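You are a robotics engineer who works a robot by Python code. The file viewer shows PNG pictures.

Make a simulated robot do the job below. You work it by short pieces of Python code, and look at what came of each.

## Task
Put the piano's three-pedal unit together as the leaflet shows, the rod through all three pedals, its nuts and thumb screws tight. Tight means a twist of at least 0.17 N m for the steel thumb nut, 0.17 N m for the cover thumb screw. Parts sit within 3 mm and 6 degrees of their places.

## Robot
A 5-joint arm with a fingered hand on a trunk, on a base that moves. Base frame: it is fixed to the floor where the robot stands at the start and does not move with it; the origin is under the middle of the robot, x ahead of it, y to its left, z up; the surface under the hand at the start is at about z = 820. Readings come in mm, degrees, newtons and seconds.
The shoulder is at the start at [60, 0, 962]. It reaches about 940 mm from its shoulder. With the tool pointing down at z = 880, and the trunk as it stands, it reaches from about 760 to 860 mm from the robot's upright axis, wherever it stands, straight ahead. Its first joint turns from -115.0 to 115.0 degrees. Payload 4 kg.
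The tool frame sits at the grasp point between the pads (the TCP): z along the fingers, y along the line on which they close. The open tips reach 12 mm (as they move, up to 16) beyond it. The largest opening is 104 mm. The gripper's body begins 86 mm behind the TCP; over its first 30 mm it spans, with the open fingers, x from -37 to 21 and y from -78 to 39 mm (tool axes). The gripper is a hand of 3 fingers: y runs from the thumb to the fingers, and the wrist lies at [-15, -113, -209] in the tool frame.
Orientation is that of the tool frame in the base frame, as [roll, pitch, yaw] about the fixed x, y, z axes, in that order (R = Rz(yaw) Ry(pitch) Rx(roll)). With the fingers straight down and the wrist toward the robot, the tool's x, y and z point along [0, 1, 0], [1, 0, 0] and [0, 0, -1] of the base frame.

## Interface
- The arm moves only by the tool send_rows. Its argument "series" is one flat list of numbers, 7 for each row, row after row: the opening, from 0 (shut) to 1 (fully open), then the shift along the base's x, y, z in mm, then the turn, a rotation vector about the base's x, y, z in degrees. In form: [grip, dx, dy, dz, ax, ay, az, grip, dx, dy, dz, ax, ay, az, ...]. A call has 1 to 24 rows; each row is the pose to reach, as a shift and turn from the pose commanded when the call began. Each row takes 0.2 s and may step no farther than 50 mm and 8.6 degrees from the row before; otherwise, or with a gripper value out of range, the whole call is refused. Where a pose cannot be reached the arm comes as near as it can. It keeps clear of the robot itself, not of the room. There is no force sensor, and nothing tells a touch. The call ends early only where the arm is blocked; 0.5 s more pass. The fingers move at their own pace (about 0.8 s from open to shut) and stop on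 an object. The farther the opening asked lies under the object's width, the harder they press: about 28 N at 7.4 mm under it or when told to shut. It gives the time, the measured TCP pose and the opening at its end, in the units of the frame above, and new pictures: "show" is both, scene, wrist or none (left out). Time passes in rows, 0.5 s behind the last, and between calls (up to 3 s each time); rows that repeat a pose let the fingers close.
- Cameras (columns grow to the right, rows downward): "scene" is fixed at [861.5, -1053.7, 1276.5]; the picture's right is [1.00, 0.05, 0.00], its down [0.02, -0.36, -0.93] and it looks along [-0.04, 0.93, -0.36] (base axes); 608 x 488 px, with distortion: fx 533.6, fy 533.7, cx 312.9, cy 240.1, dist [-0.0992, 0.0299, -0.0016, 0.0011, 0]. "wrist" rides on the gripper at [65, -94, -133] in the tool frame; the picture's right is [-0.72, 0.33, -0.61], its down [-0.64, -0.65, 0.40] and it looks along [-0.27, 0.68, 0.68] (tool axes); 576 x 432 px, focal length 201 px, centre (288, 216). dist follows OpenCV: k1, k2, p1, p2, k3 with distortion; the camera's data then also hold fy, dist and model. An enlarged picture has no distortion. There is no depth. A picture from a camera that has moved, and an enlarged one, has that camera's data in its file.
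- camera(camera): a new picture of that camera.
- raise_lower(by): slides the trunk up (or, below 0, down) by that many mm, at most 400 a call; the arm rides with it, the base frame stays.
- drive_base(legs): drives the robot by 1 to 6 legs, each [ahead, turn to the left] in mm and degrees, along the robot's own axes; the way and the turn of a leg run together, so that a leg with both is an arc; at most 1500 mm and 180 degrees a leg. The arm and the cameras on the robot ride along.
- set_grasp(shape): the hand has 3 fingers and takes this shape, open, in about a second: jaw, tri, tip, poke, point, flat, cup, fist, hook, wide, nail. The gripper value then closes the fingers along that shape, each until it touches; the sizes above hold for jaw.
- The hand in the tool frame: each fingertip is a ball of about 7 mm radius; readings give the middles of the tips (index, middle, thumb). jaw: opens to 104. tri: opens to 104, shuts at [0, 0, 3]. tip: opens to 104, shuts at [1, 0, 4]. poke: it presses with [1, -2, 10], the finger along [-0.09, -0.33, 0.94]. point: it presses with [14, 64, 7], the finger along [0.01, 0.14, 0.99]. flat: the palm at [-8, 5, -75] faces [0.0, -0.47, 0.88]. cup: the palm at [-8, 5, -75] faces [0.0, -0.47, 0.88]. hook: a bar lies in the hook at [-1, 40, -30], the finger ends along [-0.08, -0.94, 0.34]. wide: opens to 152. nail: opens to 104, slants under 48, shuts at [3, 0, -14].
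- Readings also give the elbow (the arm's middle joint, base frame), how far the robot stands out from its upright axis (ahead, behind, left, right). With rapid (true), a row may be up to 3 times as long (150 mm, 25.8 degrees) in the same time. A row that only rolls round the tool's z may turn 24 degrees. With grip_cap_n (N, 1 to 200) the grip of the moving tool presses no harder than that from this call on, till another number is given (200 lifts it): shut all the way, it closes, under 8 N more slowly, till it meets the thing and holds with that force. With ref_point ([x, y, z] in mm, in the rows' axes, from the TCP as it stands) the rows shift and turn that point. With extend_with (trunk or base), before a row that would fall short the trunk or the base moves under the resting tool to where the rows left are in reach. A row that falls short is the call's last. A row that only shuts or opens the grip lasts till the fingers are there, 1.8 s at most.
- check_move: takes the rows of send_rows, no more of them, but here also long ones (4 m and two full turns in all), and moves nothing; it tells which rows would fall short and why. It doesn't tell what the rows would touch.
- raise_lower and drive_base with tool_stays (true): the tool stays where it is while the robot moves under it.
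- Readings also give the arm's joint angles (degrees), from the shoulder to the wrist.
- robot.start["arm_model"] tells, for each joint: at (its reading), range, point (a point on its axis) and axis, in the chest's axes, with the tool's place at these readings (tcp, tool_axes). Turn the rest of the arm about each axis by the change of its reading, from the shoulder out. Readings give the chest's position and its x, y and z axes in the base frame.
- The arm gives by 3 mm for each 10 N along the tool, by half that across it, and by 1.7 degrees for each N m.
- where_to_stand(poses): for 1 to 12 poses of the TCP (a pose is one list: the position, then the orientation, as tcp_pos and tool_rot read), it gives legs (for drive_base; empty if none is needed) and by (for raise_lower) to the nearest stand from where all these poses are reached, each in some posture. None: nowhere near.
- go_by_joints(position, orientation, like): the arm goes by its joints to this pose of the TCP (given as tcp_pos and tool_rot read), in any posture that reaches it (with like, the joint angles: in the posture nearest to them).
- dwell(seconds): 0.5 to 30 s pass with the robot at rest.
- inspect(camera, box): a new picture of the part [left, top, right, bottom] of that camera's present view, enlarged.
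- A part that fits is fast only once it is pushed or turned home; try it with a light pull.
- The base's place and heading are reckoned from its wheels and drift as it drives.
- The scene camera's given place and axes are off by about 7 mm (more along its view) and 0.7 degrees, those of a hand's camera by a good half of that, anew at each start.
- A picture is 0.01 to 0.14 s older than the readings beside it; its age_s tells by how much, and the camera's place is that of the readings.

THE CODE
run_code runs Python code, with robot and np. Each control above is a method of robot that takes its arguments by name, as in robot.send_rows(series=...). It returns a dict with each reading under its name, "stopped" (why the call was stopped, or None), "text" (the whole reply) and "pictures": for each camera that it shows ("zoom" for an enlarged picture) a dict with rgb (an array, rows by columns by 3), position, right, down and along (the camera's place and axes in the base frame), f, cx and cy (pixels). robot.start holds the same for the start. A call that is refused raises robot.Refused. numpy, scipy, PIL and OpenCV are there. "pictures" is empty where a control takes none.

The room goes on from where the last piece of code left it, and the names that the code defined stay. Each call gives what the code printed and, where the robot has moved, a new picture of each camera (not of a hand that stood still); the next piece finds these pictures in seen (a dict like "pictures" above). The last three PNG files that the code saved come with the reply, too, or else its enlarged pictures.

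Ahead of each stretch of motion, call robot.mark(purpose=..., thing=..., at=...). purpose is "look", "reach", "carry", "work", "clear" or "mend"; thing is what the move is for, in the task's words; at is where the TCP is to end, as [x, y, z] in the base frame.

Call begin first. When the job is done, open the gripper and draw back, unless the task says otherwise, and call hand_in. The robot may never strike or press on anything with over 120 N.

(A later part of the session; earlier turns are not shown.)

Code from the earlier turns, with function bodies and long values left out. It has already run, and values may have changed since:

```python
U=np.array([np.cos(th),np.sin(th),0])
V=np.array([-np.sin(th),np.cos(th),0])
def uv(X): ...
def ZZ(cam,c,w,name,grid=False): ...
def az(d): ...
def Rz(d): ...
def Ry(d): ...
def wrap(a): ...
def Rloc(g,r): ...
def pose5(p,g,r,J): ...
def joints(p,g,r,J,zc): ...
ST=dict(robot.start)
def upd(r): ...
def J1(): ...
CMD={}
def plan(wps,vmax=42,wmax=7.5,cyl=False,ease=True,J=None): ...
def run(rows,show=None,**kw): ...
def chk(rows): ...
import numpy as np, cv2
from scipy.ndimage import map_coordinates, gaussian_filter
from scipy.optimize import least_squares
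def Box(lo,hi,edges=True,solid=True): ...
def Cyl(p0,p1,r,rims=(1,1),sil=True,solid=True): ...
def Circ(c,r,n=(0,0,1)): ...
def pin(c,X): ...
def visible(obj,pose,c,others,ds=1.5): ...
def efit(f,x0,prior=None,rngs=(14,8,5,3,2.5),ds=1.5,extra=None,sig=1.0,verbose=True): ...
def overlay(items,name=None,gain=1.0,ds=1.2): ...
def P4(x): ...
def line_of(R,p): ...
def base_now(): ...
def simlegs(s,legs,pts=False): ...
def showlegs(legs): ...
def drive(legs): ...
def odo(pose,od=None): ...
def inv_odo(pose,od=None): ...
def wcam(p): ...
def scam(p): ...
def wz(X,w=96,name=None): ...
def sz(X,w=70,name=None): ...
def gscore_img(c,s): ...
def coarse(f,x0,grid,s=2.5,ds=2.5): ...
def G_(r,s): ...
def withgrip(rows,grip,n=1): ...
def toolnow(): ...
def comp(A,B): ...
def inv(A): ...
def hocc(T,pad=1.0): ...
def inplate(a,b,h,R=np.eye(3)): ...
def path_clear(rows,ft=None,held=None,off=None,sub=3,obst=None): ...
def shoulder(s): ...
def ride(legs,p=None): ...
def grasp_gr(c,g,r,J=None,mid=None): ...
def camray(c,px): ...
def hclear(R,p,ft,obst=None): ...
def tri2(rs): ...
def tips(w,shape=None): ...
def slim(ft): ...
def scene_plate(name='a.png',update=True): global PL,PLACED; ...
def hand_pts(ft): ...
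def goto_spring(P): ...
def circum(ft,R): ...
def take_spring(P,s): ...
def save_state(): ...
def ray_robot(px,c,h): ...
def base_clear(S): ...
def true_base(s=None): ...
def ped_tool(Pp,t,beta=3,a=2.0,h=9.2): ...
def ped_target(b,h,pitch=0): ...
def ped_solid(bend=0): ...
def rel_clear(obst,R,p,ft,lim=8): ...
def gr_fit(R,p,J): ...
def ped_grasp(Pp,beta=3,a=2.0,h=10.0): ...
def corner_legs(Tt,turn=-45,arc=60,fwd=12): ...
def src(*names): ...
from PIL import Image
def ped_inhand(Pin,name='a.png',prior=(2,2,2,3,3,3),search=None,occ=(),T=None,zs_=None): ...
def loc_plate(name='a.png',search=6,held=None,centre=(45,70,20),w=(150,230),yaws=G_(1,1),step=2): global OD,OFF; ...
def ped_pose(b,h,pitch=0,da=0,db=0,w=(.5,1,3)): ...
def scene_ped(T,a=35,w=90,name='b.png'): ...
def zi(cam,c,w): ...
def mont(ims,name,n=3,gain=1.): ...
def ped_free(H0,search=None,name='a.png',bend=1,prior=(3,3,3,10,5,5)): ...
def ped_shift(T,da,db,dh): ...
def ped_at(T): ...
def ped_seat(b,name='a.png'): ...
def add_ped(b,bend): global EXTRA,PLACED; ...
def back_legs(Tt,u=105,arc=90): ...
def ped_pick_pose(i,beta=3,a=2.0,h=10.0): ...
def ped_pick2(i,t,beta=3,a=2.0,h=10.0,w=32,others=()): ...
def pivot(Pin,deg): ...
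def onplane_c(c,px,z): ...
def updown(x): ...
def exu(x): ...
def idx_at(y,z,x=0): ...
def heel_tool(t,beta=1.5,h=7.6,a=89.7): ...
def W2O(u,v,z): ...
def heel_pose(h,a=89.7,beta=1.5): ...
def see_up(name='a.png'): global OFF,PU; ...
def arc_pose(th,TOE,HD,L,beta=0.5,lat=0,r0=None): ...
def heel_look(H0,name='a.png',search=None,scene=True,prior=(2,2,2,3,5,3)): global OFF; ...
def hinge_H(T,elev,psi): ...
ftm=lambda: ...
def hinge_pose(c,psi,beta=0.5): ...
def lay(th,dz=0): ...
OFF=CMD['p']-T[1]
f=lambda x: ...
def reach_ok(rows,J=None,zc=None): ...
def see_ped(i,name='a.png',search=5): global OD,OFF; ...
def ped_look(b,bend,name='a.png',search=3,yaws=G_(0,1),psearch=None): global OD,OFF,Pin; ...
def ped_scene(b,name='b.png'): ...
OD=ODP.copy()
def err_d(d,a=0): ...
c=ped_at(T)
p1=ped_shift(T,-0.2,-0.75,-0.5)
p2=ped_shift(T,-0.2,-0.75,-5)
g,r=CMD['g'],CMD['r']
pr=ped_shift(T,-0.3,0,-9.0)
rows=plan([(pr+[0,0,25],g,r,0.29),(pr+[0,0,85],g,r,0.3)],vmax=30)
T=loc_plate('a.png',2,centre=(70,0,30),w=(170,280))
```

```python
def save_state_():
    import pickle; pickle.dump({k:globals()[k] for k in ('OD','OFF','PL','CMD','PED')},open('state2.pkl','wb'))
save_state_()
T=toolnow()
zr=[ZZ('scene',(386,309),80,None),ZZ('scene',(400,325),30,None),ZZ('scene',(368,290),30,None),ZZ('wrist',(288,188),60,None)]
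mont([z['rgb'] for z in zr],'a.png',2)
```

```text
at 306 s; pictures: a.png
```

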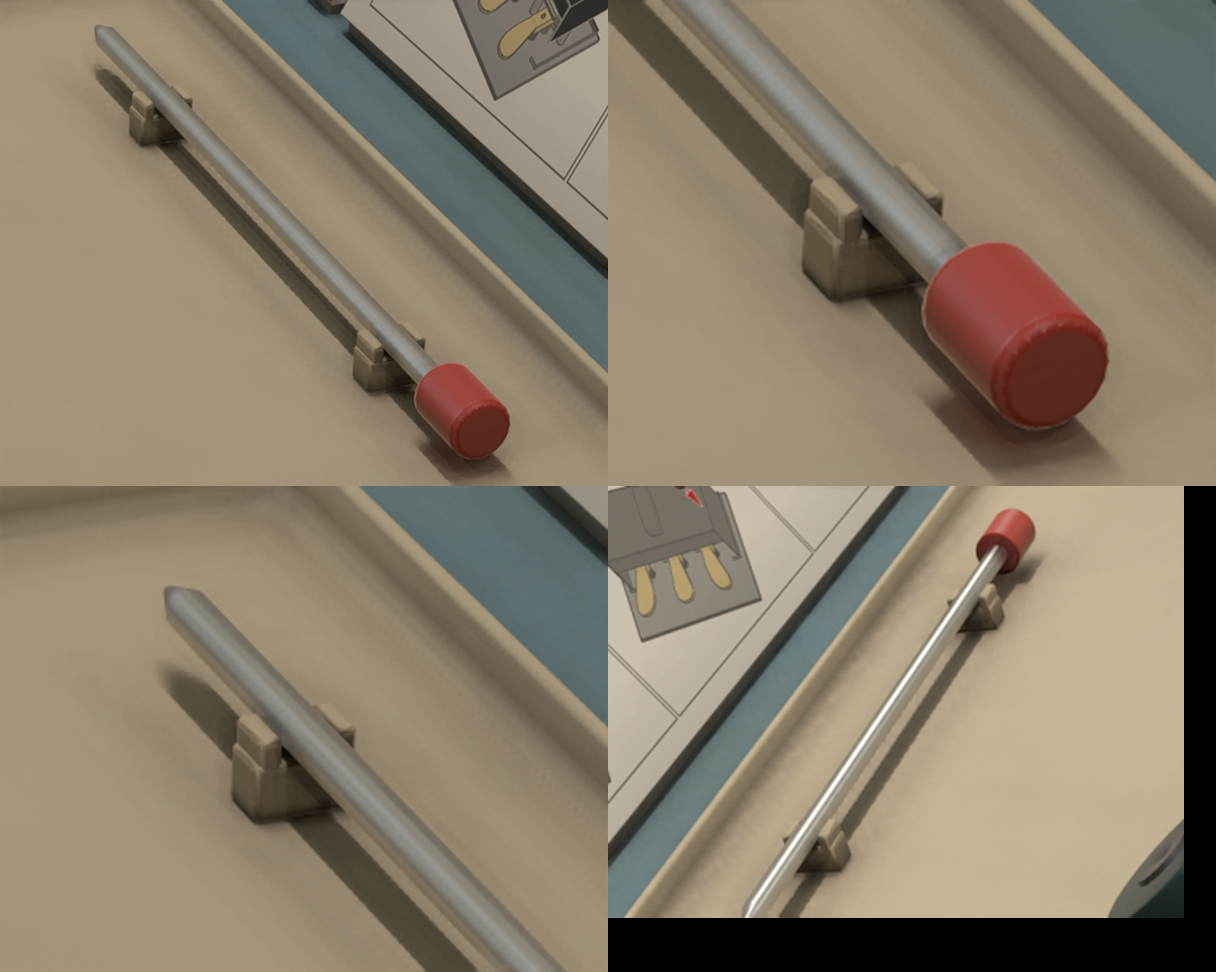

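```python
zr.append(ZZ('wrist',(274,208),30,None))
def rod_model(Ls=176,Lc=5,rs=3.0,rk=7.0,Lk=16):
    return [Cyl([0,0,0],[Ls,0,0],rs,rims=(0,0)),Cyl([-Lk,0,0],[0,0,0],rk),Circ([Ls+Lc,0,0],0.9,(1,0,0))]
def tri_px(obs): return tri2([camray(c,px) for c,px in obs])
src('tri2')
cS=scam(zr[0]); cW=wcam(zr[3]); cWw=dict(cW); Rw,tw=inv_odo((cW['R'],cW['o'])); cWw.update(R=Rw,o=tw)
cW2=wcam(zr[4]); cW2w=dict(cW2); Rw,tw=inv_odo((cW2['R'],cW2['o'])); cW2w.update(R=Rw,o=tw)
Image.fromarray(zr[4]['rgb']).save('b.png')
print(tri_px([(cS,(480,430)),(cWw,(1013-608,527-486))]))
print(onplane_c(cS,(96,27),839),onplane_c(cS,(480,430),839))
```

```text
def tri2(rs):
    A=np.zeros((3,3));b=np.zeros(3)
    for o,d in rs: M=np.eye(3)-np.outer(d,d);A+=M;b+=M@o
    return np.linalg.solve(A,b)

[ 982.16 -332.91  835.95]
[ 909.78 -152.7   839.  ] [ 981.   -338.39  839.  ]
at 306 s; pictures: b.png
```

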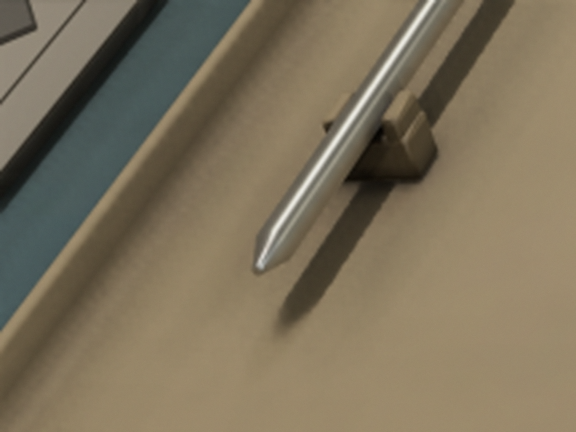

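```python
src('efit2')
tip=tri_px([(cS,(96,27)),(cW2w,(259,268))]); print('tip',tip,uv(tip))
kb=np.array([982.0,-333.5,836.3]); ax=(tip-kb); L=np.linalg.norm(ax); print(L,az(ax)); ax/=L
x0=np.r_[kb+ax*17,az(ax),0]
def rodP(x): return (Rz(x[3])@Ry(x[4]),np.array(x[:3],float))
cams=[scam(zr[0]),scam(zr[1]),scam(zr[2]),cWw,cW2w]
def fit_dims(x0,d0):
    x=np.r_[x0,d0]
    for it in range(3):
        # pose with fixed sizes, then sizes by 1-d scans
        m=rod_model(*x[5:]); f=lambda y:[(c,m,rodP(y),[]) for c in cams]
        x[:5]=efit(f,x[:5],prior=np.array([3,3,3,1,.3]),rngs=(8,5,3),verbose=it==2)
        for k,rng in ((8,G_(1,.1)),(9,G_(3,.25)),(7,G_(.5,.05)),(5,G_(3,.25))):
            sc=[]
            for dd in rng:
                y=x.copy(); y[k]+=dd; m=rod_model(*y[5:]); s=0
                for c in cams:
                    P,Tt_,ok=visible(m,rodP(y),c,[],0.7); R,t=rodP(y); Pw=P[ok]@R.T+t
                    if not len(Pw): continue
                    tt=pin(c,Pw+.2*Tt_[ok]@R.T)-pin(c,Pw); a=np.arctan2(tt[:,0],-tt[:,1]); G=gscore_img(c,1.5); px=pin(c,Pw)
                    s+=(np.stack([map_coordinates(G[...,i],[px[:,1],px[:,0]],order=1) for i in (0,1)],1)*np.c_[np.cos(2*a),np.sin(2*a)]).mean(0).sum()*np.sqrt(len(Pw))
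                sc.append(s)
            x[k]+=rng[int(np.argmax(sc))]
        print(x)
    return x
xr=fit_dims(x0,[L-17-7,7,3.0,7.0,17]); RM=rod_model(*xr[5:]); overlay([(c,RM,rodP(xr),[]) for c in cams[1:4]],'a.png'); print(uv(xr[:3]),xr[3]-21.3)
Pr=rodP(xr); Ir=inv(Pr)
for nm,c,px in (('rear holder near-left bottom',cams[1],(835-608,299)),('rear holder far-left bottom',cams[1],(804-608,268)),('front holder near-left bottom',cams[2],(256,822-486)),('front far-left',cams[2],(233,795-486))):
    print(nm,Ir[0]@onplane_c(c,px,825)+Ir[1])
```

```text
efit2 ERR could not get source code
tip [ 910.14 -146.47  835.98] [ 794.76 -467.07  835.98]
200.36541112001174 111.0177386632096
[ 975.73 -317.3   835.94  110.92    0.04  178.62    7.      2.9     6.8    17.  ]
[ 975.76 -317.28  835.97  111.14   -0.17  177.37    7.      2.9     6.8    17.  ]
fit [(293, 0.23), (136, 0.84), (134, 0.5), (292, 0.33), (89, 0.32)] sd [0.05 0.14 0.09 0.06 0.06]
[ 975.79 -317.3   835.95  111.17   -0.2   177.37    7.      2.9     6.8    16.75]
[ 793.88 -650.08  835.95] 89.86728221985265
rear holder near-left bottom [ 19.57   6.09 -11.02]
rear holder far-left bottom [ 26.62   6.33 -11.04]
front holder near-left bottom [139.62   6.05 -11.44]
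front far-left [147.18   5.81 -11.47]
at 306 s; pictures: a.png
```

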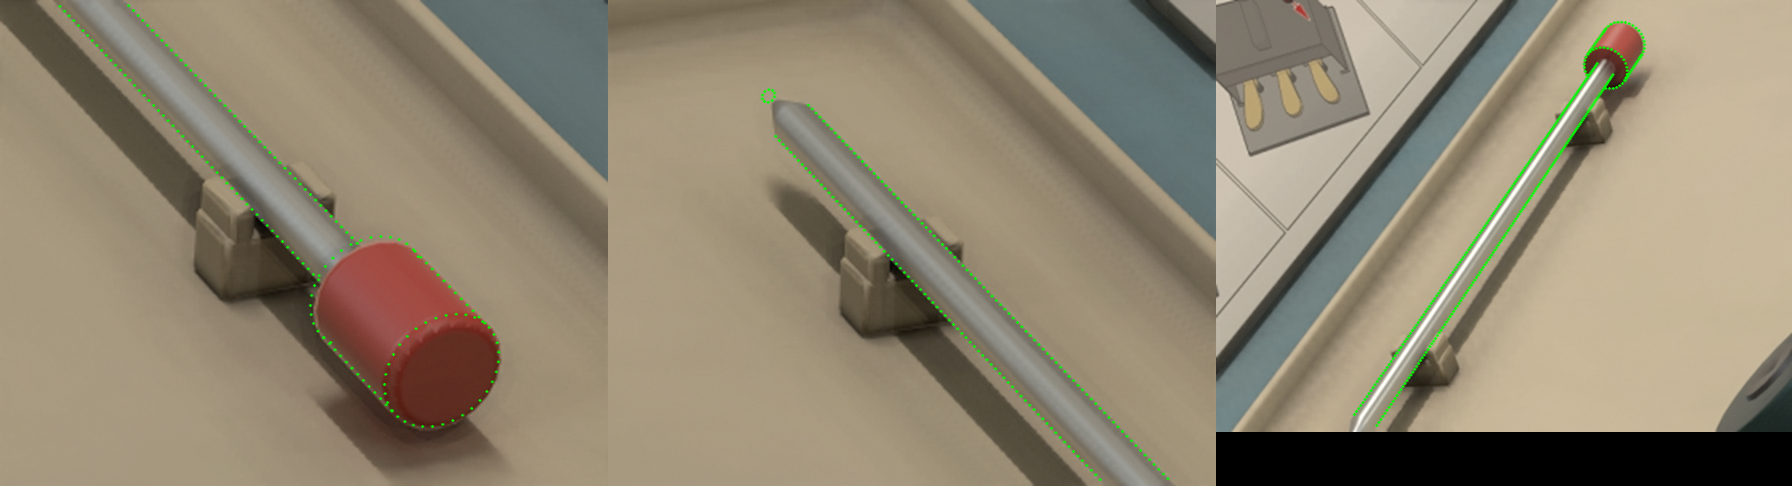

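```python
RM=rod_model(177,5.6,2.95,6.8,16.2); ROD=np.r_[xr[:3],xr[3]]
RHOLD=[Box([19.5,-6.3,-11],[27.2,6.3,0.8]),Box([139.5,-6.3,-11],[147.3,6.3,0.8])]
MIDT=np.array([-0.8,-0.3,3.5]); XG=50
def rod_tool(g=35,x=XG,dz=-0.3):
    Pr=odo(P4(ROD)); phi=az(Pr[0][:,0])-90; R=Rz(phi)@Rloc(g,0); return R,Pr[0]@np.array([x,0,dz])+Pr[1]-R@MIDT
Tt=rod_tool(); Wl,al=line_of(*Tt); n=np.array([-al[1],al[0]]); tb=true_base()
def Lg(d): return [[d[0],0],[-90,90-tb[2]],[d[1],0],[100,-35]]
def e_(d): L=Lg(d); return [(shoulder(simlegs(base_now(),L))[:2]-Wl)@n,true_base(simlegs(base_now(),L[:3]))[0]-90]
legs=Lg(least_squares(e_,[-20.,-700]).x); showlegs(legs); e=simlegs(base_now(),legs); J=shoulder(e); print(true_base(e),joints(Tt[1],35,0,J,892)); ride(legs,CMD['p']+[0,0,15])
def rod_pose(Pin,tipb,J=None,da=0,dh=0,pitch=0,yaw=0,x0=(10,-10),pt=182.6):
    Pt=inplate(89.5+da,tipb,29.9+dh,Rz(90+yaw)@Ry(-pitch)); Pt=(Pt[0],Pt[1]-Pt[0]@np.array([182.6,0,0])); J=J1() if J is None else J
    X=Pt[0]@np.array([pt,0,0])+Pt[1]; q=Pin[0]@np.array([pt,0,0])+Pin[1]
    def pr(x):
        p=X-Pt[0][:,0]*(pt-XG)
        for k in range(6): R,phi=pose5(p,x[0],x[1],J); p=X-R@q
        return p,R
    def e(x): d=Pt[0].T@(pr(x)[1]@Pin[0][:,0]); return np.r_[np.degrees(d[1:]),(x[0]-x0[0])*0.01]
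    s=least_squares(e,x0); p,R=pr(s.x); return p,s.x[0],s.x[1],e(s.x)[:2]
Pin0=comp(inv(Tt),odo(P4(ROD)))
for eps in (0,2.5,5):
    Pn=comp(Pin0,(Ry(eps),np.array([XG,0,0])-Ry(eps)@[XG,0,0]))
    for tb_ in (-98,-30,31,94):
        p,g,r,er=rod_pose(Pn,tb_,J); print(eps,tb_,uv(p).round(),round(g,1),round(r,1),er,np.round(joints(p,g,r,J,892)))
```

```text
legs [[-33.4, 0.0], [-90.0, 38.0], [-691.0, 0.0], [100.0, -35.0]] centre [ 126.52 -667.04] heading 53.6 shoulder [ 162.09 -618.72] gaps (24, 79)
[ 119.61 -662.1    55.  ] (np.float64(19.80903756751262), np.float64(29.227047456576173), np.float64(86.35713419704713), np.float64(29.415818346376696), np.float64(557.2324442959413))
tcp rides u 634.0 691.0 v -905.0 -48.0 z 960.0
0 -98 [ 751. -499.  859.] 0.1 8.0 [0.   0.01] [ 31.  48.  48.  84. 664.]
0 -30 [ 749. -431.  859.] 0.0 14.0 [0. 0.] [ 37.  52.  40.  88. 677.]
0 31 [ 747. -370.  859.] 0.0 19.1 [0. 0.] [ 42.  60.  25.  95. 694.]
Traceback (most recent call last):
  File "code204", line 23, in <module>
    p,g,r,er=rod_pose(Pn,tb_,J); print(eps,tb_,uv(p).round(),round(g,1),round(r,1),er,np.round(joints(p,g,r,J,892)))
                                                                                      ~~~~~~~~^^^^^^^^^^^^^^^^^^^^^
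TypeError: loop of ufunc does not support argument 0 of type numpy.float64 which has no callable rint method
at 306 s; pictures: none, as the robot has not moved
```

```python
def Lg(d): return [[d[0],0],[-90,90-tb[2]],[d[1],0],[96,-65]]
legs=Lg(least_squares(e_,[-20.,-700]).x); showlegs(legs); e=simlegs(base_now(),legs); J=shoulder(e); print(true_base(e),joints(Tt[1],35,0,J,892)); ride(legs[:3],CMD['p']+[0,0,15])
for eps in (0,2.5,5):
    Pn=comp(Pin0,(Ry(eps),np.array([XG,0,0])-Ry(eps)@[XG,0,0]))
    for tb_ in (-98,-30,31):
        p,g,r,er=rod_pose(Pn,tb_,J); print(eps,tb_,uv(p).round(),round(g,1),round(r,1),er,joints(p,g,r,J,892)[4])
print(uv(CMD['p']))
```

```text
legs [[-33.4, 0.0], [-90.0, 38.0], [-650.1, 0.0], [96.0, -65.0]] centre [ 146.33 -643.8 ] heading 23.6 shoulder [ 201.3  -619.74] gaps (24, 79)
[ 138.86 -638.39   25.  ] (np.float64(19.809037567512647), np.float64(22.97475654327348), np.float64(96.05071604112233), np.float64(25.974527415604186), np.float64(519.7531767394948))
tcp rides u 634.0 691.0 v -534.0 -46.0 z 960.0
0 -98 [ 751. -499.  859.] 0.0 8.7 [0.   0.01] 627.9301774584366
0 -30 [ 749. -431.  859.] 0.0 15.0 [0. 0.] 641.3272220248765
0 31 [ 747. -370.  859.] 0.0 20.4 [0. 0.] 659.0401807020398
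2.5 -98 [ 750. -499.  859.] 13.7 9.8 [-0. -0.] 574.0687158025371
2.5 -30 [ 749. -431.  859.] 7.9 16.3 [0. 0.] 610.1745446459705
2.5 31 [ 747. -370.  859.] 5.9 21.7 [0. 0.] 635.698527939984
5 -98 [ 749. -499.  859.] 28.4 10.5 [-0.01 -0.01] 513.1583750603654
5 -30 [ 748. -432.  859.] 16.1 17.2 [-0. -0.] 576.9760553752086
5 31 [ 747. -371.  859.] 11.9 22.8 [-0. -0.] 611.3342907769659
[ 650.86 -271.36  945.38]
at 306 s; pictures: none, as the robot has not moved
```

```python
robot.mark(purpose='reach',thing='rod',at=[float(x) for x in Tt[1]])
drive(legs[:3]); print(true_base())
tb=true_base()
def e2(d):
    L=[[d[0],0],[d[1],25-tb[2]]]; s=simlegs(base_now(),L); return [(shoulder(s)[:2]-Wl)@n,true_base(s)[0]-138]
d=least_squares(e2,[0.,96]).x; print(d); l2=[[d[0],0],[d[1],25-tb[2]]]; showlegs(l2)
def e3(d):
    L=[[d[0],d[1]]]; s=simlegs(base_now(),L); return [(shoulder(s)[:2]-Wl)@n,true_base(s)[0]-138]
d=least_squares(e3,[96.,-65]).x; print(d); l3=[list(d)]; showlegs(l3)
```

```text
t 311.7 base [ 346.2  -633.7   109.57] shoulder [  94.17 -656.2   892.19] heading 88.26748711970062 tcp [ 669.86 -663.45  947.5 ] w 30.5
[  86.61 -712.02   89.63]
[ -6.52 100.47]
legs [[-6.5, 0.0], [100.5, -64.6]] centre [ 145.48 -643.78] heading 23.6 shoulder [ 200.44 -619.72] gaps (26, 745)
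[ 97.37 -67.27]
legs [[97.4, -67.3]] centre [ 145.54 -641.25] heading 21.0 shoulder [ 201.55 -619.75] gaps (24, 738)
at 312 s; pictures: scene, wrist
```

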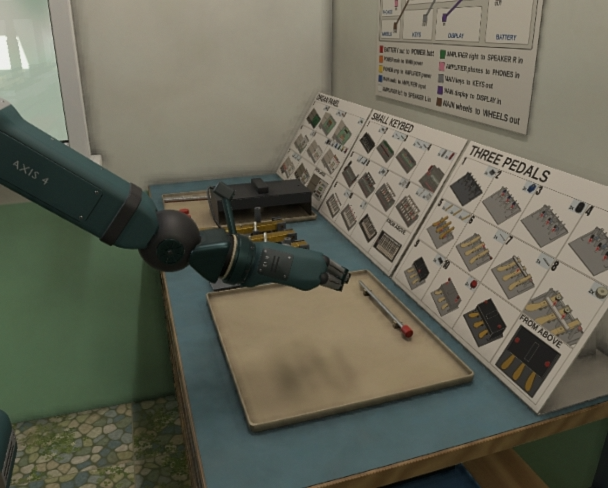

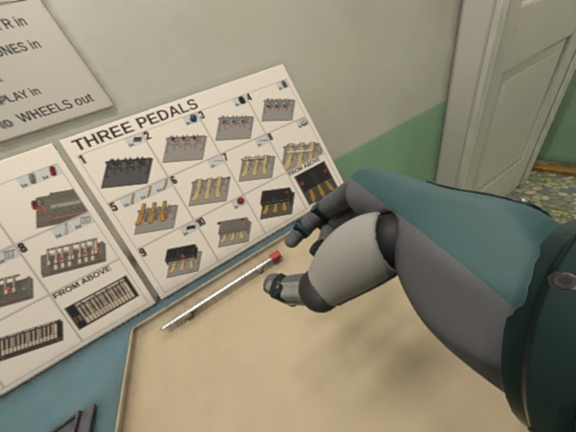

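```python
def see_rod(name='a.png',search=6,step=1.5,prior=(10,10,1.5,1)):
    global OD,OFF
    T=toolnow(); OFF=CMD['p']-T[1]; Pr=odo(P4(ROD)); zs_=[wz(Pr[0]@np.array([a,0,0.])+Pr[1],w_) for a,w_ in ((5,90),(90,200),(160,90))]
    f=lambda x:[(wcam(z),RM,odo(P4(ROD),x),[hocc(T,1),(RHOLD,odo(P4(ROD),x))]) for z in zs_]
    x=coarse(f,OD,{0:G_(search,step),1:G_(search,step)},s=3) if search else OD
    x=efit(f,x,prior=np.array(prior),rngs=(10,6,4,2.5)); print('OD',x,x-OD,'OFF',OFF); OD=x; overlay(f(x),name); return T
T=see_rod(search=15,prior=(10,10,.7,1)); print(true_base())
Tt=rod_tool(); Wl,al=line_of(*Tt); n=np.array([-al[1],al[0]])
d=least_squares(e3,[96.,-65]).x; print(d); l3=[list(d)]; showlegs(l3)
```

```text
fit [(145, 0.51), (275, 0.73), (74, 0.29)] sd [0.72 0.28 0.68 0.06]
OD [ 12.68 -12.66  -2.04  -1.81] [-5.49 -1.01 -0.32 -0.45] OFF [ 0.16 -0.35  0.2 ]
[  94.5  -717.26   90.07]
[ 90.6  -60.59]
legs [[90.6, -60.6]] centre [ 138.2  -642.89] heading 27.7 shoulder [ 191.33 -615.01] gaps (30, 757)
at 312 s; pictures: a.png
```

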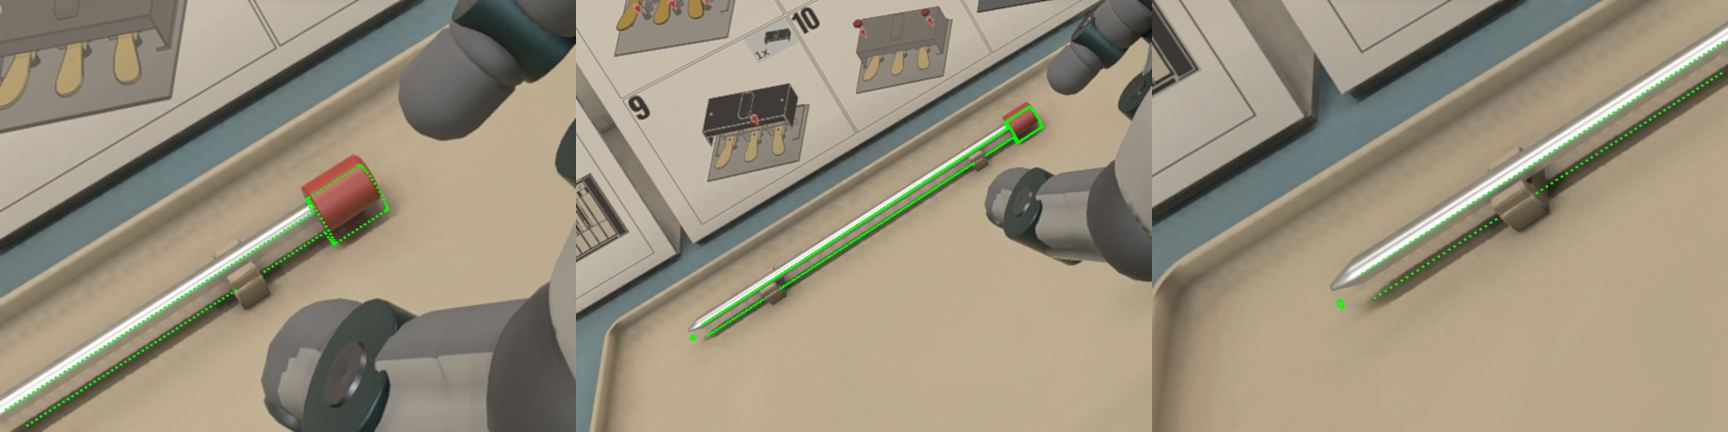

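```python
def red_centre(z):
    im=z['rgb'].astype(float); m=(im[...,0]>1.45*im[...,1])&(im[...,0]>1.45*im[...,2])&(im[...,0]>60)
    from scipy import ndimage as ndi
    lab,k=ndi.label(m); i=np.argmax(ndi.sum(m,lab,range(1,k+1)))+1; ys,xs=np.nonzero(lab==i); return np.array([xs.mean(),ys.mean()])
def see_rod(name='a.png',red=True,prior=(3,3,.7,1)):
    global OD,OFF
    T=toolnow(); OFF=CMD['p']-T[1]; Pr=odo(P4(ROD)); zs_=[wz(Pr[0]@np.array([a,0,0.])+Pr[1],w_) for a,w_ in ((0,110),(90,200),(160,90))]
    x=OD.copy()
    if red:
        k=Pr[0]@np.array([-8,0,0.])+Pr[1]; x[:2]+=(onplane_c(wcam(zs_[0]),red_centre(zs_[0]),k[2])-k)[:2]
    f=lambda x:[(wcam(z),RM,odo(P4(ROD),x),[hocc(T,1),(RHOLD,odo(P4(ROD),x))]) for z in zs_]
    x=efit(f,x,prior=np.array(prior),rngs=(6,4,3,2.5)); print('OD',x,x-OD,'OFF',OFF); OD=x; overlay(f(x),name); return T
OD[3]=-1.4; T=see_rod(); print(true_base())
Tt=rod_tool(); Wl,al=line_of(*Tt); n=np.array([-al[1],al[0]])
d=least_squares(e3,[96.,-65]).x; print(d); l3=[list(d)]; showlegs(l3)
```

```text
fit [(180, 1.22), (277, 0.79), (65, 0.68)] sd [0.38 0.28 0.36 0.07]
OD [ 17.01 -13.23  -2.75  -1.38] [ 4.33 -0.57 -0.71  0.02] OFF [ 0.16 -0.35  0.2 ]
[  88.35 -711.13   89.65]
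[ 94.86 -66.59]
legs [[94.9, -66.6]] centre [ 143.79 -642.79] heading 21.7 shoulder [ 199.55 -620.63] gaps (25, 740)
at 312 s; pictures: a.png
```

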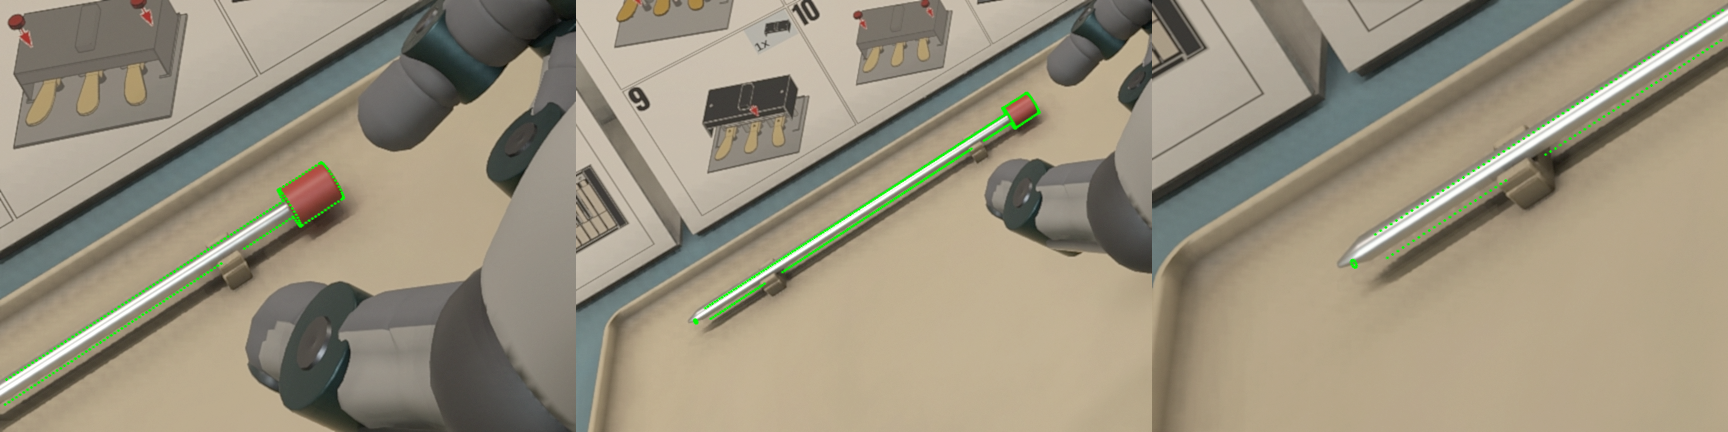

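```python
drive([[93,-66]]); print(true_base(),base_clear([base_now()]))
upd(robot.set_grasp(shape='tri')); CMD['grip']=1.0; print(ST['fingertips'])
def rod_grasp(g=35,x=XG,dz=-0.3):
    Pr=odo(P4(ROD)); c=Pr[0]@np.array([x,0,dz])+Pr[1]; p,R=grasp_gr(c,g,0,mid=MIDT); d=wrap(az(R[:,0])-az(Pr[0][:,0])); r=d*0.8
    for k in range(4): p,R=grasp_gr(c,g,r,mid=MIDT); d=wrap(az(R[:,0])-az(Pr[0][:,0])); r+=d*1.2
    return p,g,r,R
p,g,r,R=rod_grasp(); print(p,g,r,'rod in tool',R.T@odo(P4(ROD))[0][:,0])
rows=plan([(p+[0,0,95]-V*150-U*40,g+6,r+15,0.4),(p+[0,0,32],g,r,0.25)],cyl=True,vmax=46,wmax=8); print(len(rows),chk(rows),[uv(q[1]).round() for q in rows[::3]])
```

```text
t 315.1 base [ 367.4 -549.7   43.9] shoulder [ 198.01 -622.55  892.21] heading 22.60195521082323 tcp [  428.18 -1148.17   947.5 ] w 30.5
[ 136.9  -639.38   23.98] (27, 744)
[[8.4, 57.9, 2.9], [-9.3, 50.2, 5.1], [0.0, -58.1, 2.6]]
[ 971.91 -287.97  836.39] 35 0.21239382691939002 rod in tool [1. 0. 0.]
18 ['every row is in reach'] [array([  448., -1139.,   947.]), array([  555., -1073.,   946.]), array([ 643., -988.,  944.]), array([ 711., -890.,  939.]), array([ 758., -781.,  932.]), array([ 791., -667.,  893.])]
at 316 s; pictures: scene, wrist
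```

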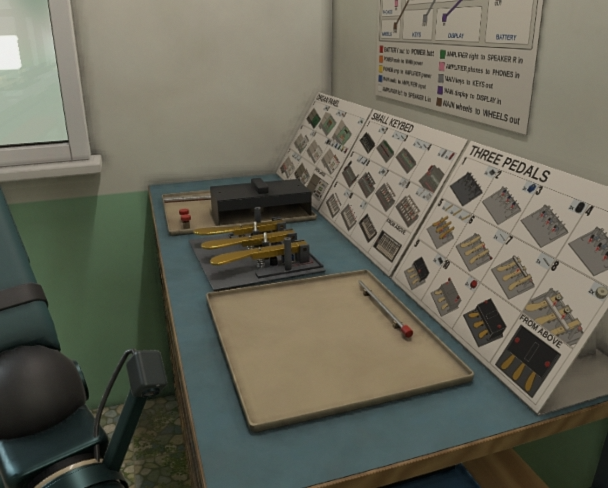

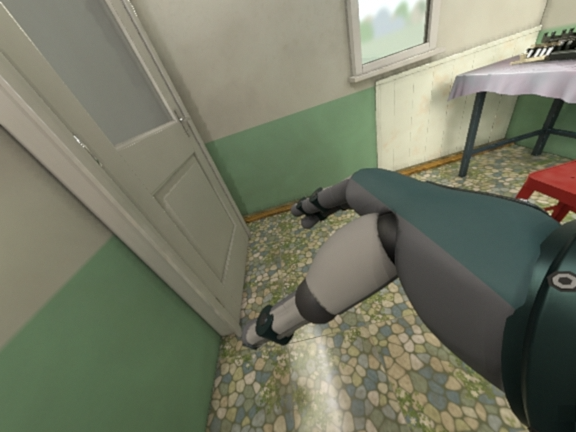

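```python
run(rows); print(ST['fingertips'])
T=see_rod()
```

```text
t 320.4 tcp [ 972.2 -289.2  868.3] err [ 0.29 -1.23 -0.09] rot err [-0.03  0.31 -0.19] w 25.6 q [24.2, 21.6, 0.0, 92.8, 0.0, 31.0, 0.1] chest [367.4, -549.7, 892.2]
[[8.0, 19.2, 5.1], [-9.6, 18.8, 2.9], [-0.8, -19.8, 2.7]]
fit [(20, 0.9), (64, 1.07), (29, 0.96)] sd [1.11 2.82 0.69 0.09]
OD [ 10.96 -21.9   -2.81  -0.79] [-6.05 -8.67 -0.06  0.59] OFF [-0.62  2.08  0.75]
at 320 s; pictures: scene, wrist, a.png
```

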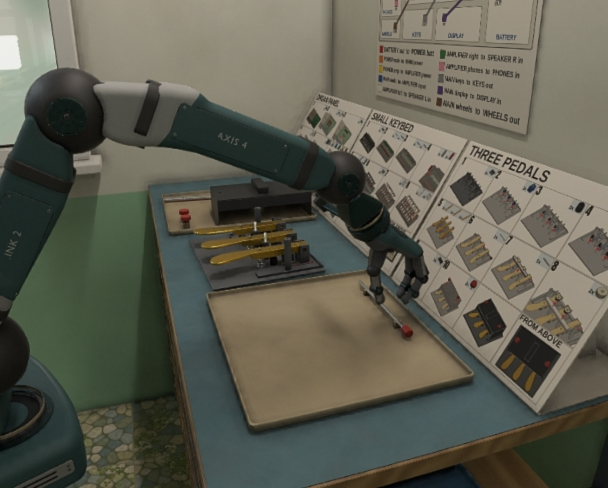

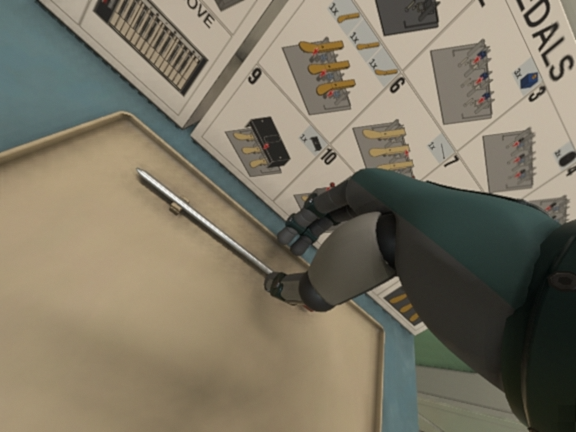

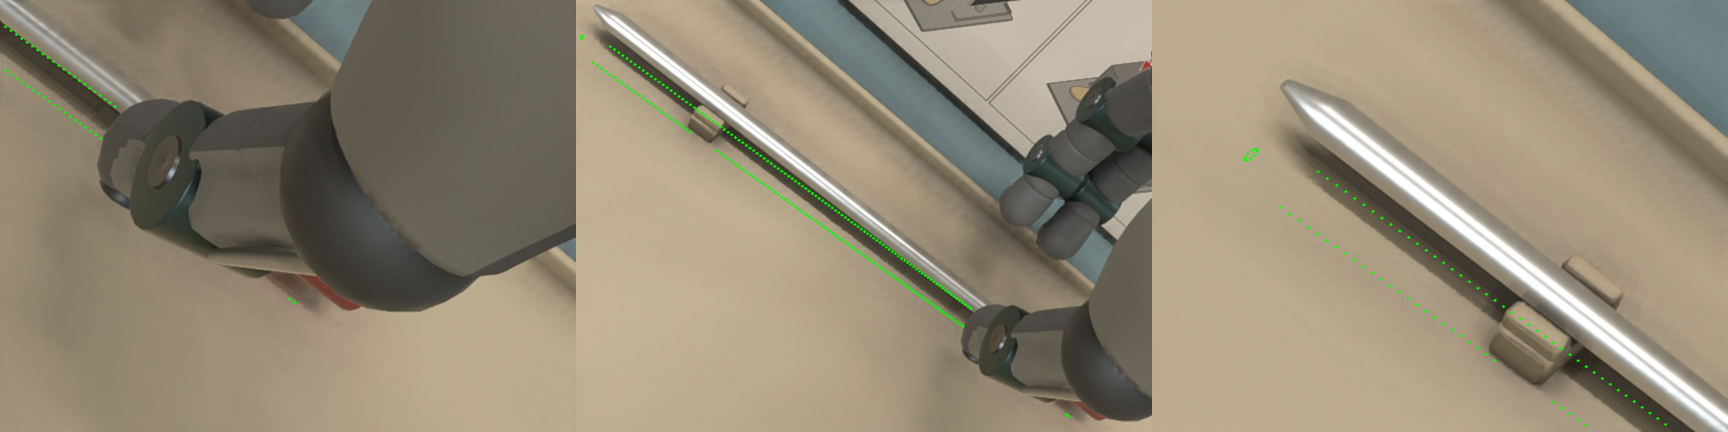

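```python
def chroma(c,lo=0.76,hi=0.95):
    im=cv2.GaussianBlur(c['rgb'].astype(np.float32),(0,0),1.0)+3; br=im[...,2]/im[...,0]
    a=np.clip((br-lo)/(hi-lo),0,1); red=np.clip((im[...,0]/im[...,1]-1.3)/.5,0,1)
    d=dict(c); d['rgb']=((np.dstack([red,a,a])*12+2)**2).astype(np.uint8); d['cache']={}; return d
def see_rod(name='a.png',search=4,prior=(3,3,.7,1)):
    global OD,OFF
    T=toolnow(); OFF=CMD['p']-T[1]; Pr=odo(P4(ROD)); cs2=[chroma(wcam(wz(Pr[0]@np.array([a,0,0.])+Pr[1],w_))) for a,w_ in ((90,140),(160,90))]
    f=lambda x:[(c,RM,odo(P4(ROD),x),[hocc(T,1),(RHOLD,odo(P4(ROD),x))]) for c in cs2]
    x=coarse(f,OD,{0:G_(search,1),1:G_(search,1)},s=3) if search else OD
    x=efit(f,x,prior=np.array(prior),rngs=(10,6,4,2.5)); print('OD',x,x-OD,'OFF',OFF); OD=x; overlay(f(x),name)
    I_=inv(odo(P4(ROD))); print('tips on rod',[I_[0]@(T[0]@np.array(t)+T[1])+I_[1] for t in ST['fingertips']]); return T
OD=np.array([17.01,-13.23,-2.0,-1.38]); T=see_rod()
```

```text
fit [(76, 0.43), (38, 0.16)] sd [1.04 2.84 0.69 0.06]
OD [ 16.95 -11.91  -1.97  -2.26] [-0.06  1.32  0.03 -0.88] OFF [-0.62  2.08  0.75]
tips on rod [array([ 57.92, -21.72,  27.82]), array([ 40.32, -21.61,  30.03]), array([48.66, 17.05, 31.72])]
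at 320 s; pictures: a.png
```

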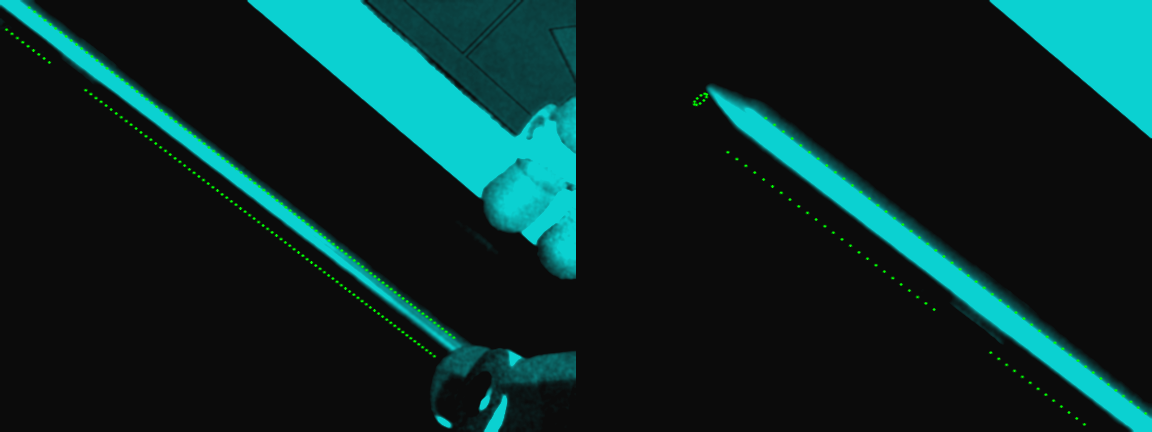

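```python
OD=np.array([17.01,-13.23,-2.0,-1.38]); T=toolnow(); Pr=odo(P4(ROD))
zt=[wz(Pr[0]@np.array([a,0,0.])+Pr[1],w_) for a,w_ in ((176,36),(85,36))]
def grid(im,step=50):
    im=np.clip(255*(im/255.)**.8,0,255).astype(np.uint8).copy()
    for x in range(0,im.shape[1],step): cv2.line(im,(x,0),(x,8),(255,255,0),1); cv2.putText(im,str(x),(x+2,20),0,.35,(255,255,0))
    for y in range(0,im.shape[0],step): cv2.line(im,(0,y),(8,y),(255,255,0),1); cv2.putText(im,str(y),(10,y+4),0,.35,(255,255,0))
    return im
Image.fromarray(np.hstack([grid(z['rgb']) for z in zt])).save('a.png')
overlay([(wcam(z),RM,Pr,[]) for z in zt],'b.png',ds=.5)
```

```text
at 320 s; pictures: a.png, b.png
```

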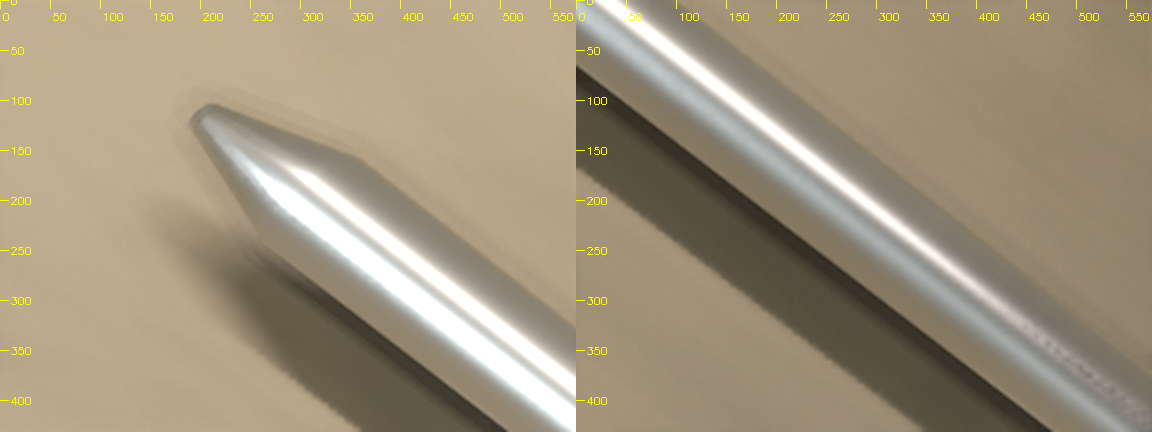

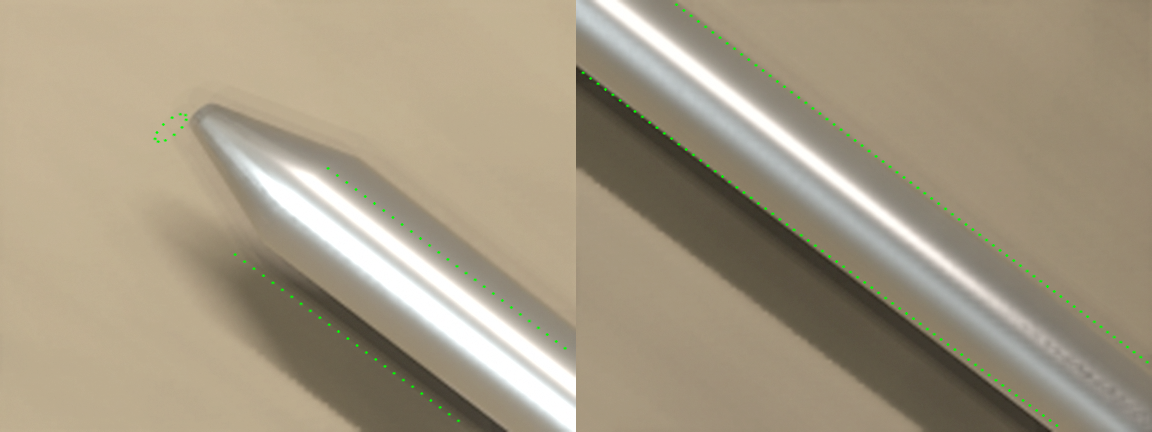

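```python
Pr=odo(P4(ROD)); k=Pr[0]@np.array([85,0,0.])+Pr[1]
tipo=onplane_c(wcam(zt[0]),(200,113),Pr[1][2]); print(inv(Pr)[0]@tipo+inv(Pr)[1])
ROD[3]-=0.8; ROD[:2]+=(k-(odo(P4(ROD))[0]@np.array([85,0,0.])+odo(P4(ROD))[1]))[:2]
OFF=CMD['p']-T[1]; p,g,r,R=rod_grasp(35,XG,-0.2); print(p,g,r,R.T@odo(P4(ROD))[0][:,0])
run(plan([(p+OFF,g,r,0.19)],vmax=12))
T=toolnow(); I_=inv(odo(P4(ROD))); print('tips on rod',[I_[0]@(T[0]@np.array(t)+T[1])+I_[1] for t in ST['fingertips']],I_[0]@(T[0]@MIDT+T[1])+I_[1])
Pr=odo(P4(ROD)); zt=[wz(Pr[0]@np.array([a,0,0.])+Pr[1],w_) for a,w_ in ((176,36),(62,60))]; zs=sz(P4(ROD)[0]@np.array([45,0,3.])+P4(ROD)[1],40)
overlay([(wcam(z),RM,Pr,[]) for z in zt]+[(scam(zs),RM,P4(ROD),[])],'a.png',ds=.7)
```

```text
[182.46  -1.55   0.  ]
[ 971.46 -288.15  837.24] 35 1.121492660181832 [1.   0.   0.01]
t 321.7 tcp [ 970.7 -286.7  837.2] err [-0.14 -0.64 -0.8 ] rot err [-0.04 -0.02 -0.09] w 17.2 q [23.9, 23.2, 0.0, 95.8, 0.0, 26.0, 1.1] chest [367.4, -549.6, 892.2]
tips on rod [array([ 61.51, -15.12,  -1.6 ]), array([ 43.82, -15.44,  -2.32]), array([53.62, 13.92,  0.24])] [52.07  0.45 -0.96]
at 322 s; pictures: scene, wrist, a.png
```

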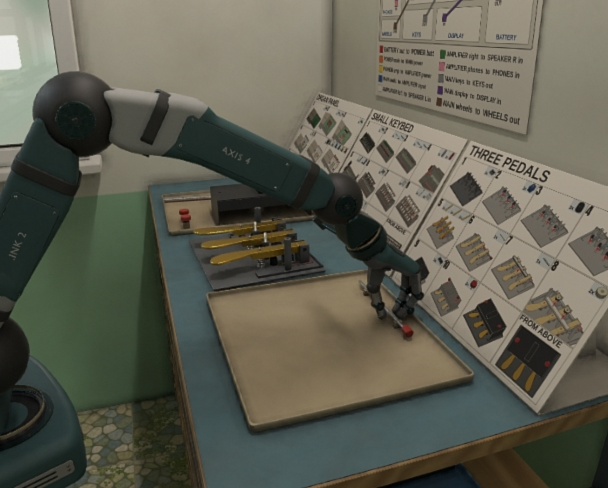

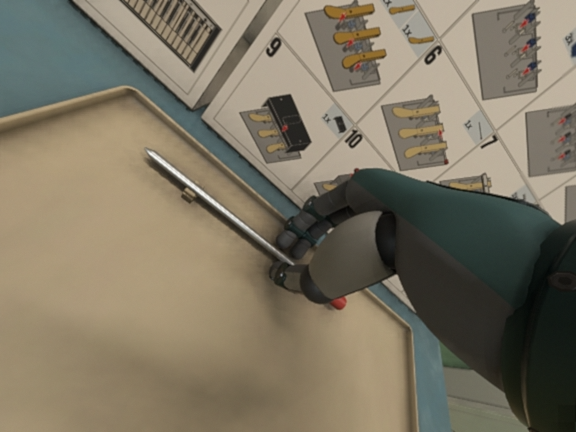

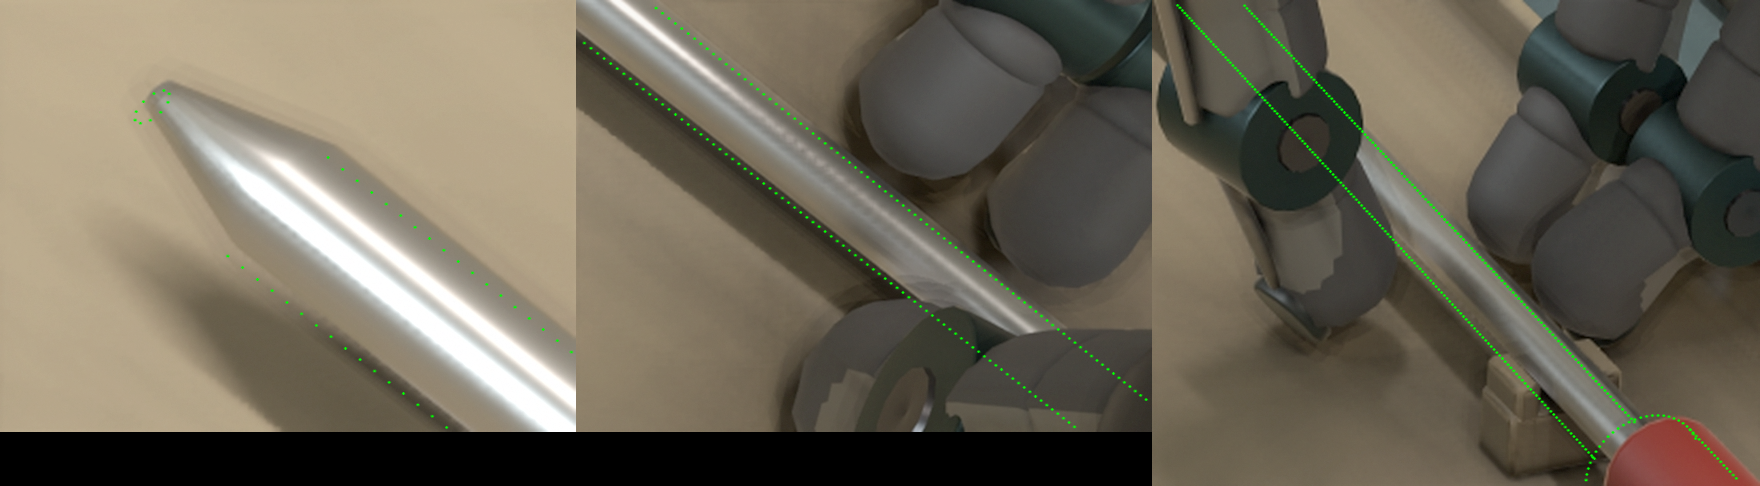

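```python
p1=CMD['p']+U*0.6+[0,0,0.7]
rows=withgrip(plan([(p1,g,r,0.19)]),0,4); run(rows,grip_cap_n=7); print(ST['fingertips'])
T=toolnow(); Pin=comp(inv(T),odo(P4(ROD))); print(Pin)
robot.mark(purpose='carry',thing='rod',at=[float(x) for x in inplate(89.5,-225,30)[1]])
run(plan([(p1+[0,0,22],g,r,0)],vmax=8)); print(ST['fingertips'])
def rod_zooms(Pin,T=None,name='a.png'):
    T=toolnow() if T is None else T; H=comp(T,Pin); Hw=inv_odo(H)
    Z=[wz(H[0]@np.array([176,0,0.])+H[1],48),wz(H[0]@np.array([78,0,0.])+H[1],48),sz(Hw[0]@np.array([178,0,0.])+Hw[1],24),sz(Hw[0]@np.array([-6,0,0.])+Hw[1],30)]
    C=[wcam(Z[0]),wcam(Z[1]),scam(Z[2]),scam(Z[3])]
    ims=[]
    for c,P in zip(C,(H,H,Hw,Hw)):
        im=grid(c['rgb']); Q,_,ok=visible(RM,P,c,[],1.0)
        for u,v in pin(c,Q[ok]@P[0].T+P[1]): cv2.circle(im,(int(round(u)),int(round(v))),1,(0,255,0),-1)
        ims.append(im)
    M=np.zeros((432+486,1216,3),np.uint8); M[:432,:576]=ims[0]; M[:432,608:1184]=ims[1]; M[432:,:608]=ims[2][:486]; M[432:,608:]=ims[3][:486]; Image.fromarray(M).save(name); return T,C
T,C=rod_zooms(Pin)
```

```text
t 323.3 tcp [ 971.1 -285.2  837.6] err [-0.29  0.65 -1.1 ] rot err [ 0.06  0.01 -0.09] w 1.2 q [23.8, 23.2, 0.0, 95.7, 0.0, 26.2, 1.2] chest [367.5, -549.6, 892.2]
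[[9.2, 6.6, 3.6], [-8.1, 6.3, 4.0], [0.1, -9.2, 2.5]]
(array([[ 1.  ,  0.  ,  0.01],
       [ 0.  , -1.  , -0.04],
       [ 0.01,  0.04, -1.  ]]), array([-53.11,  -1.17,   2.93]))
t 324.6 tcp [ 971.3 -286.6  859.4] err [-0.09 -0.75 -1.3 ] rot err [ 0.06  0.01 -0.09] w 0.9 q [23.9, 21.9, 0.0, 93.7, 0.0, 29.5, 1.2] chest [367.5, -549.6, 892.2]
[[9.3, 6.6, 4.7], [-8.1, 6.3, 4.0], [0.1, -9.2, 2.5]]
at 325 s; pictures: scene, wrist, a.png
```

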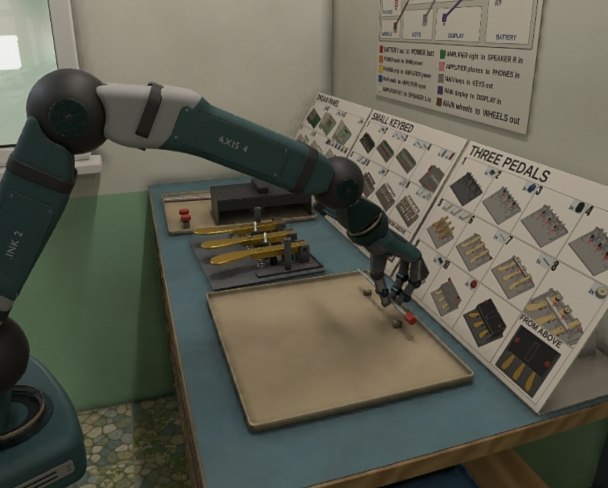

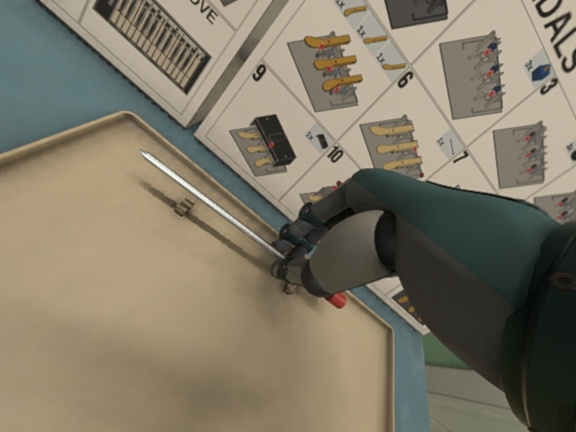

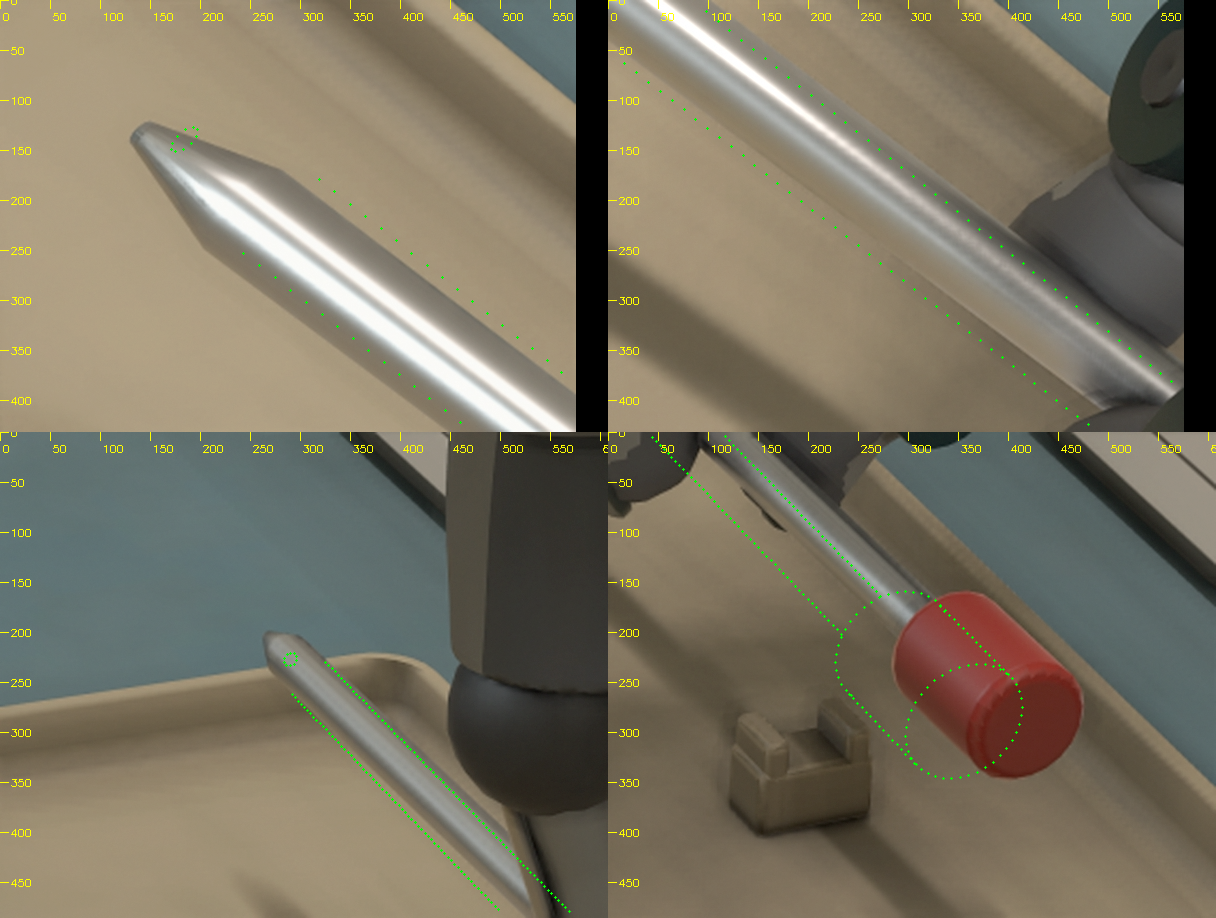

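```python
zk=wz(comp(T,Pin)[0]@np.array([-8,0,0.])+comp(T,Pin)[1],48); Image.fromarray(grid(zk['rgb'])).save('a.png')
KN=[Cyl([-16.2,0,0],[0,0,0],6.8)]
def knob_fit(c,P,oc=()):
    f=lambda x:[(c,KN,(P[0],P[1]+c['R'][:,0]*x[0]+c['R'][:,1]*x[1]),list(oc))]
    x=coarse(f,np.zeros(2),{0:G_(8,.5),1:G_(8,.5)},s=4,ds=1); x=efit(f,x,prior=np.array([3,3]),rngs=(10,6,4),ds=.5,verbose=False)
    return pin(c,np.array([f(x)[0][2][1]+P[0]@np.array([-8,0,0.])]))[0],f(x)
Hw=inv_odo(comp(T,Pin)); kS,it1=knob_fit(C[3],Hw); kW,it2=knob_fit(wcam(zk),comp(T,Pin),[hocc(T,0)]); print(kS,kW); overlay(it1+it2,'b.png',ds=.5)
```

```text
[378.81 251.74] [188.45 107.74]
at 325 s; pictures: a.png, b.png
```

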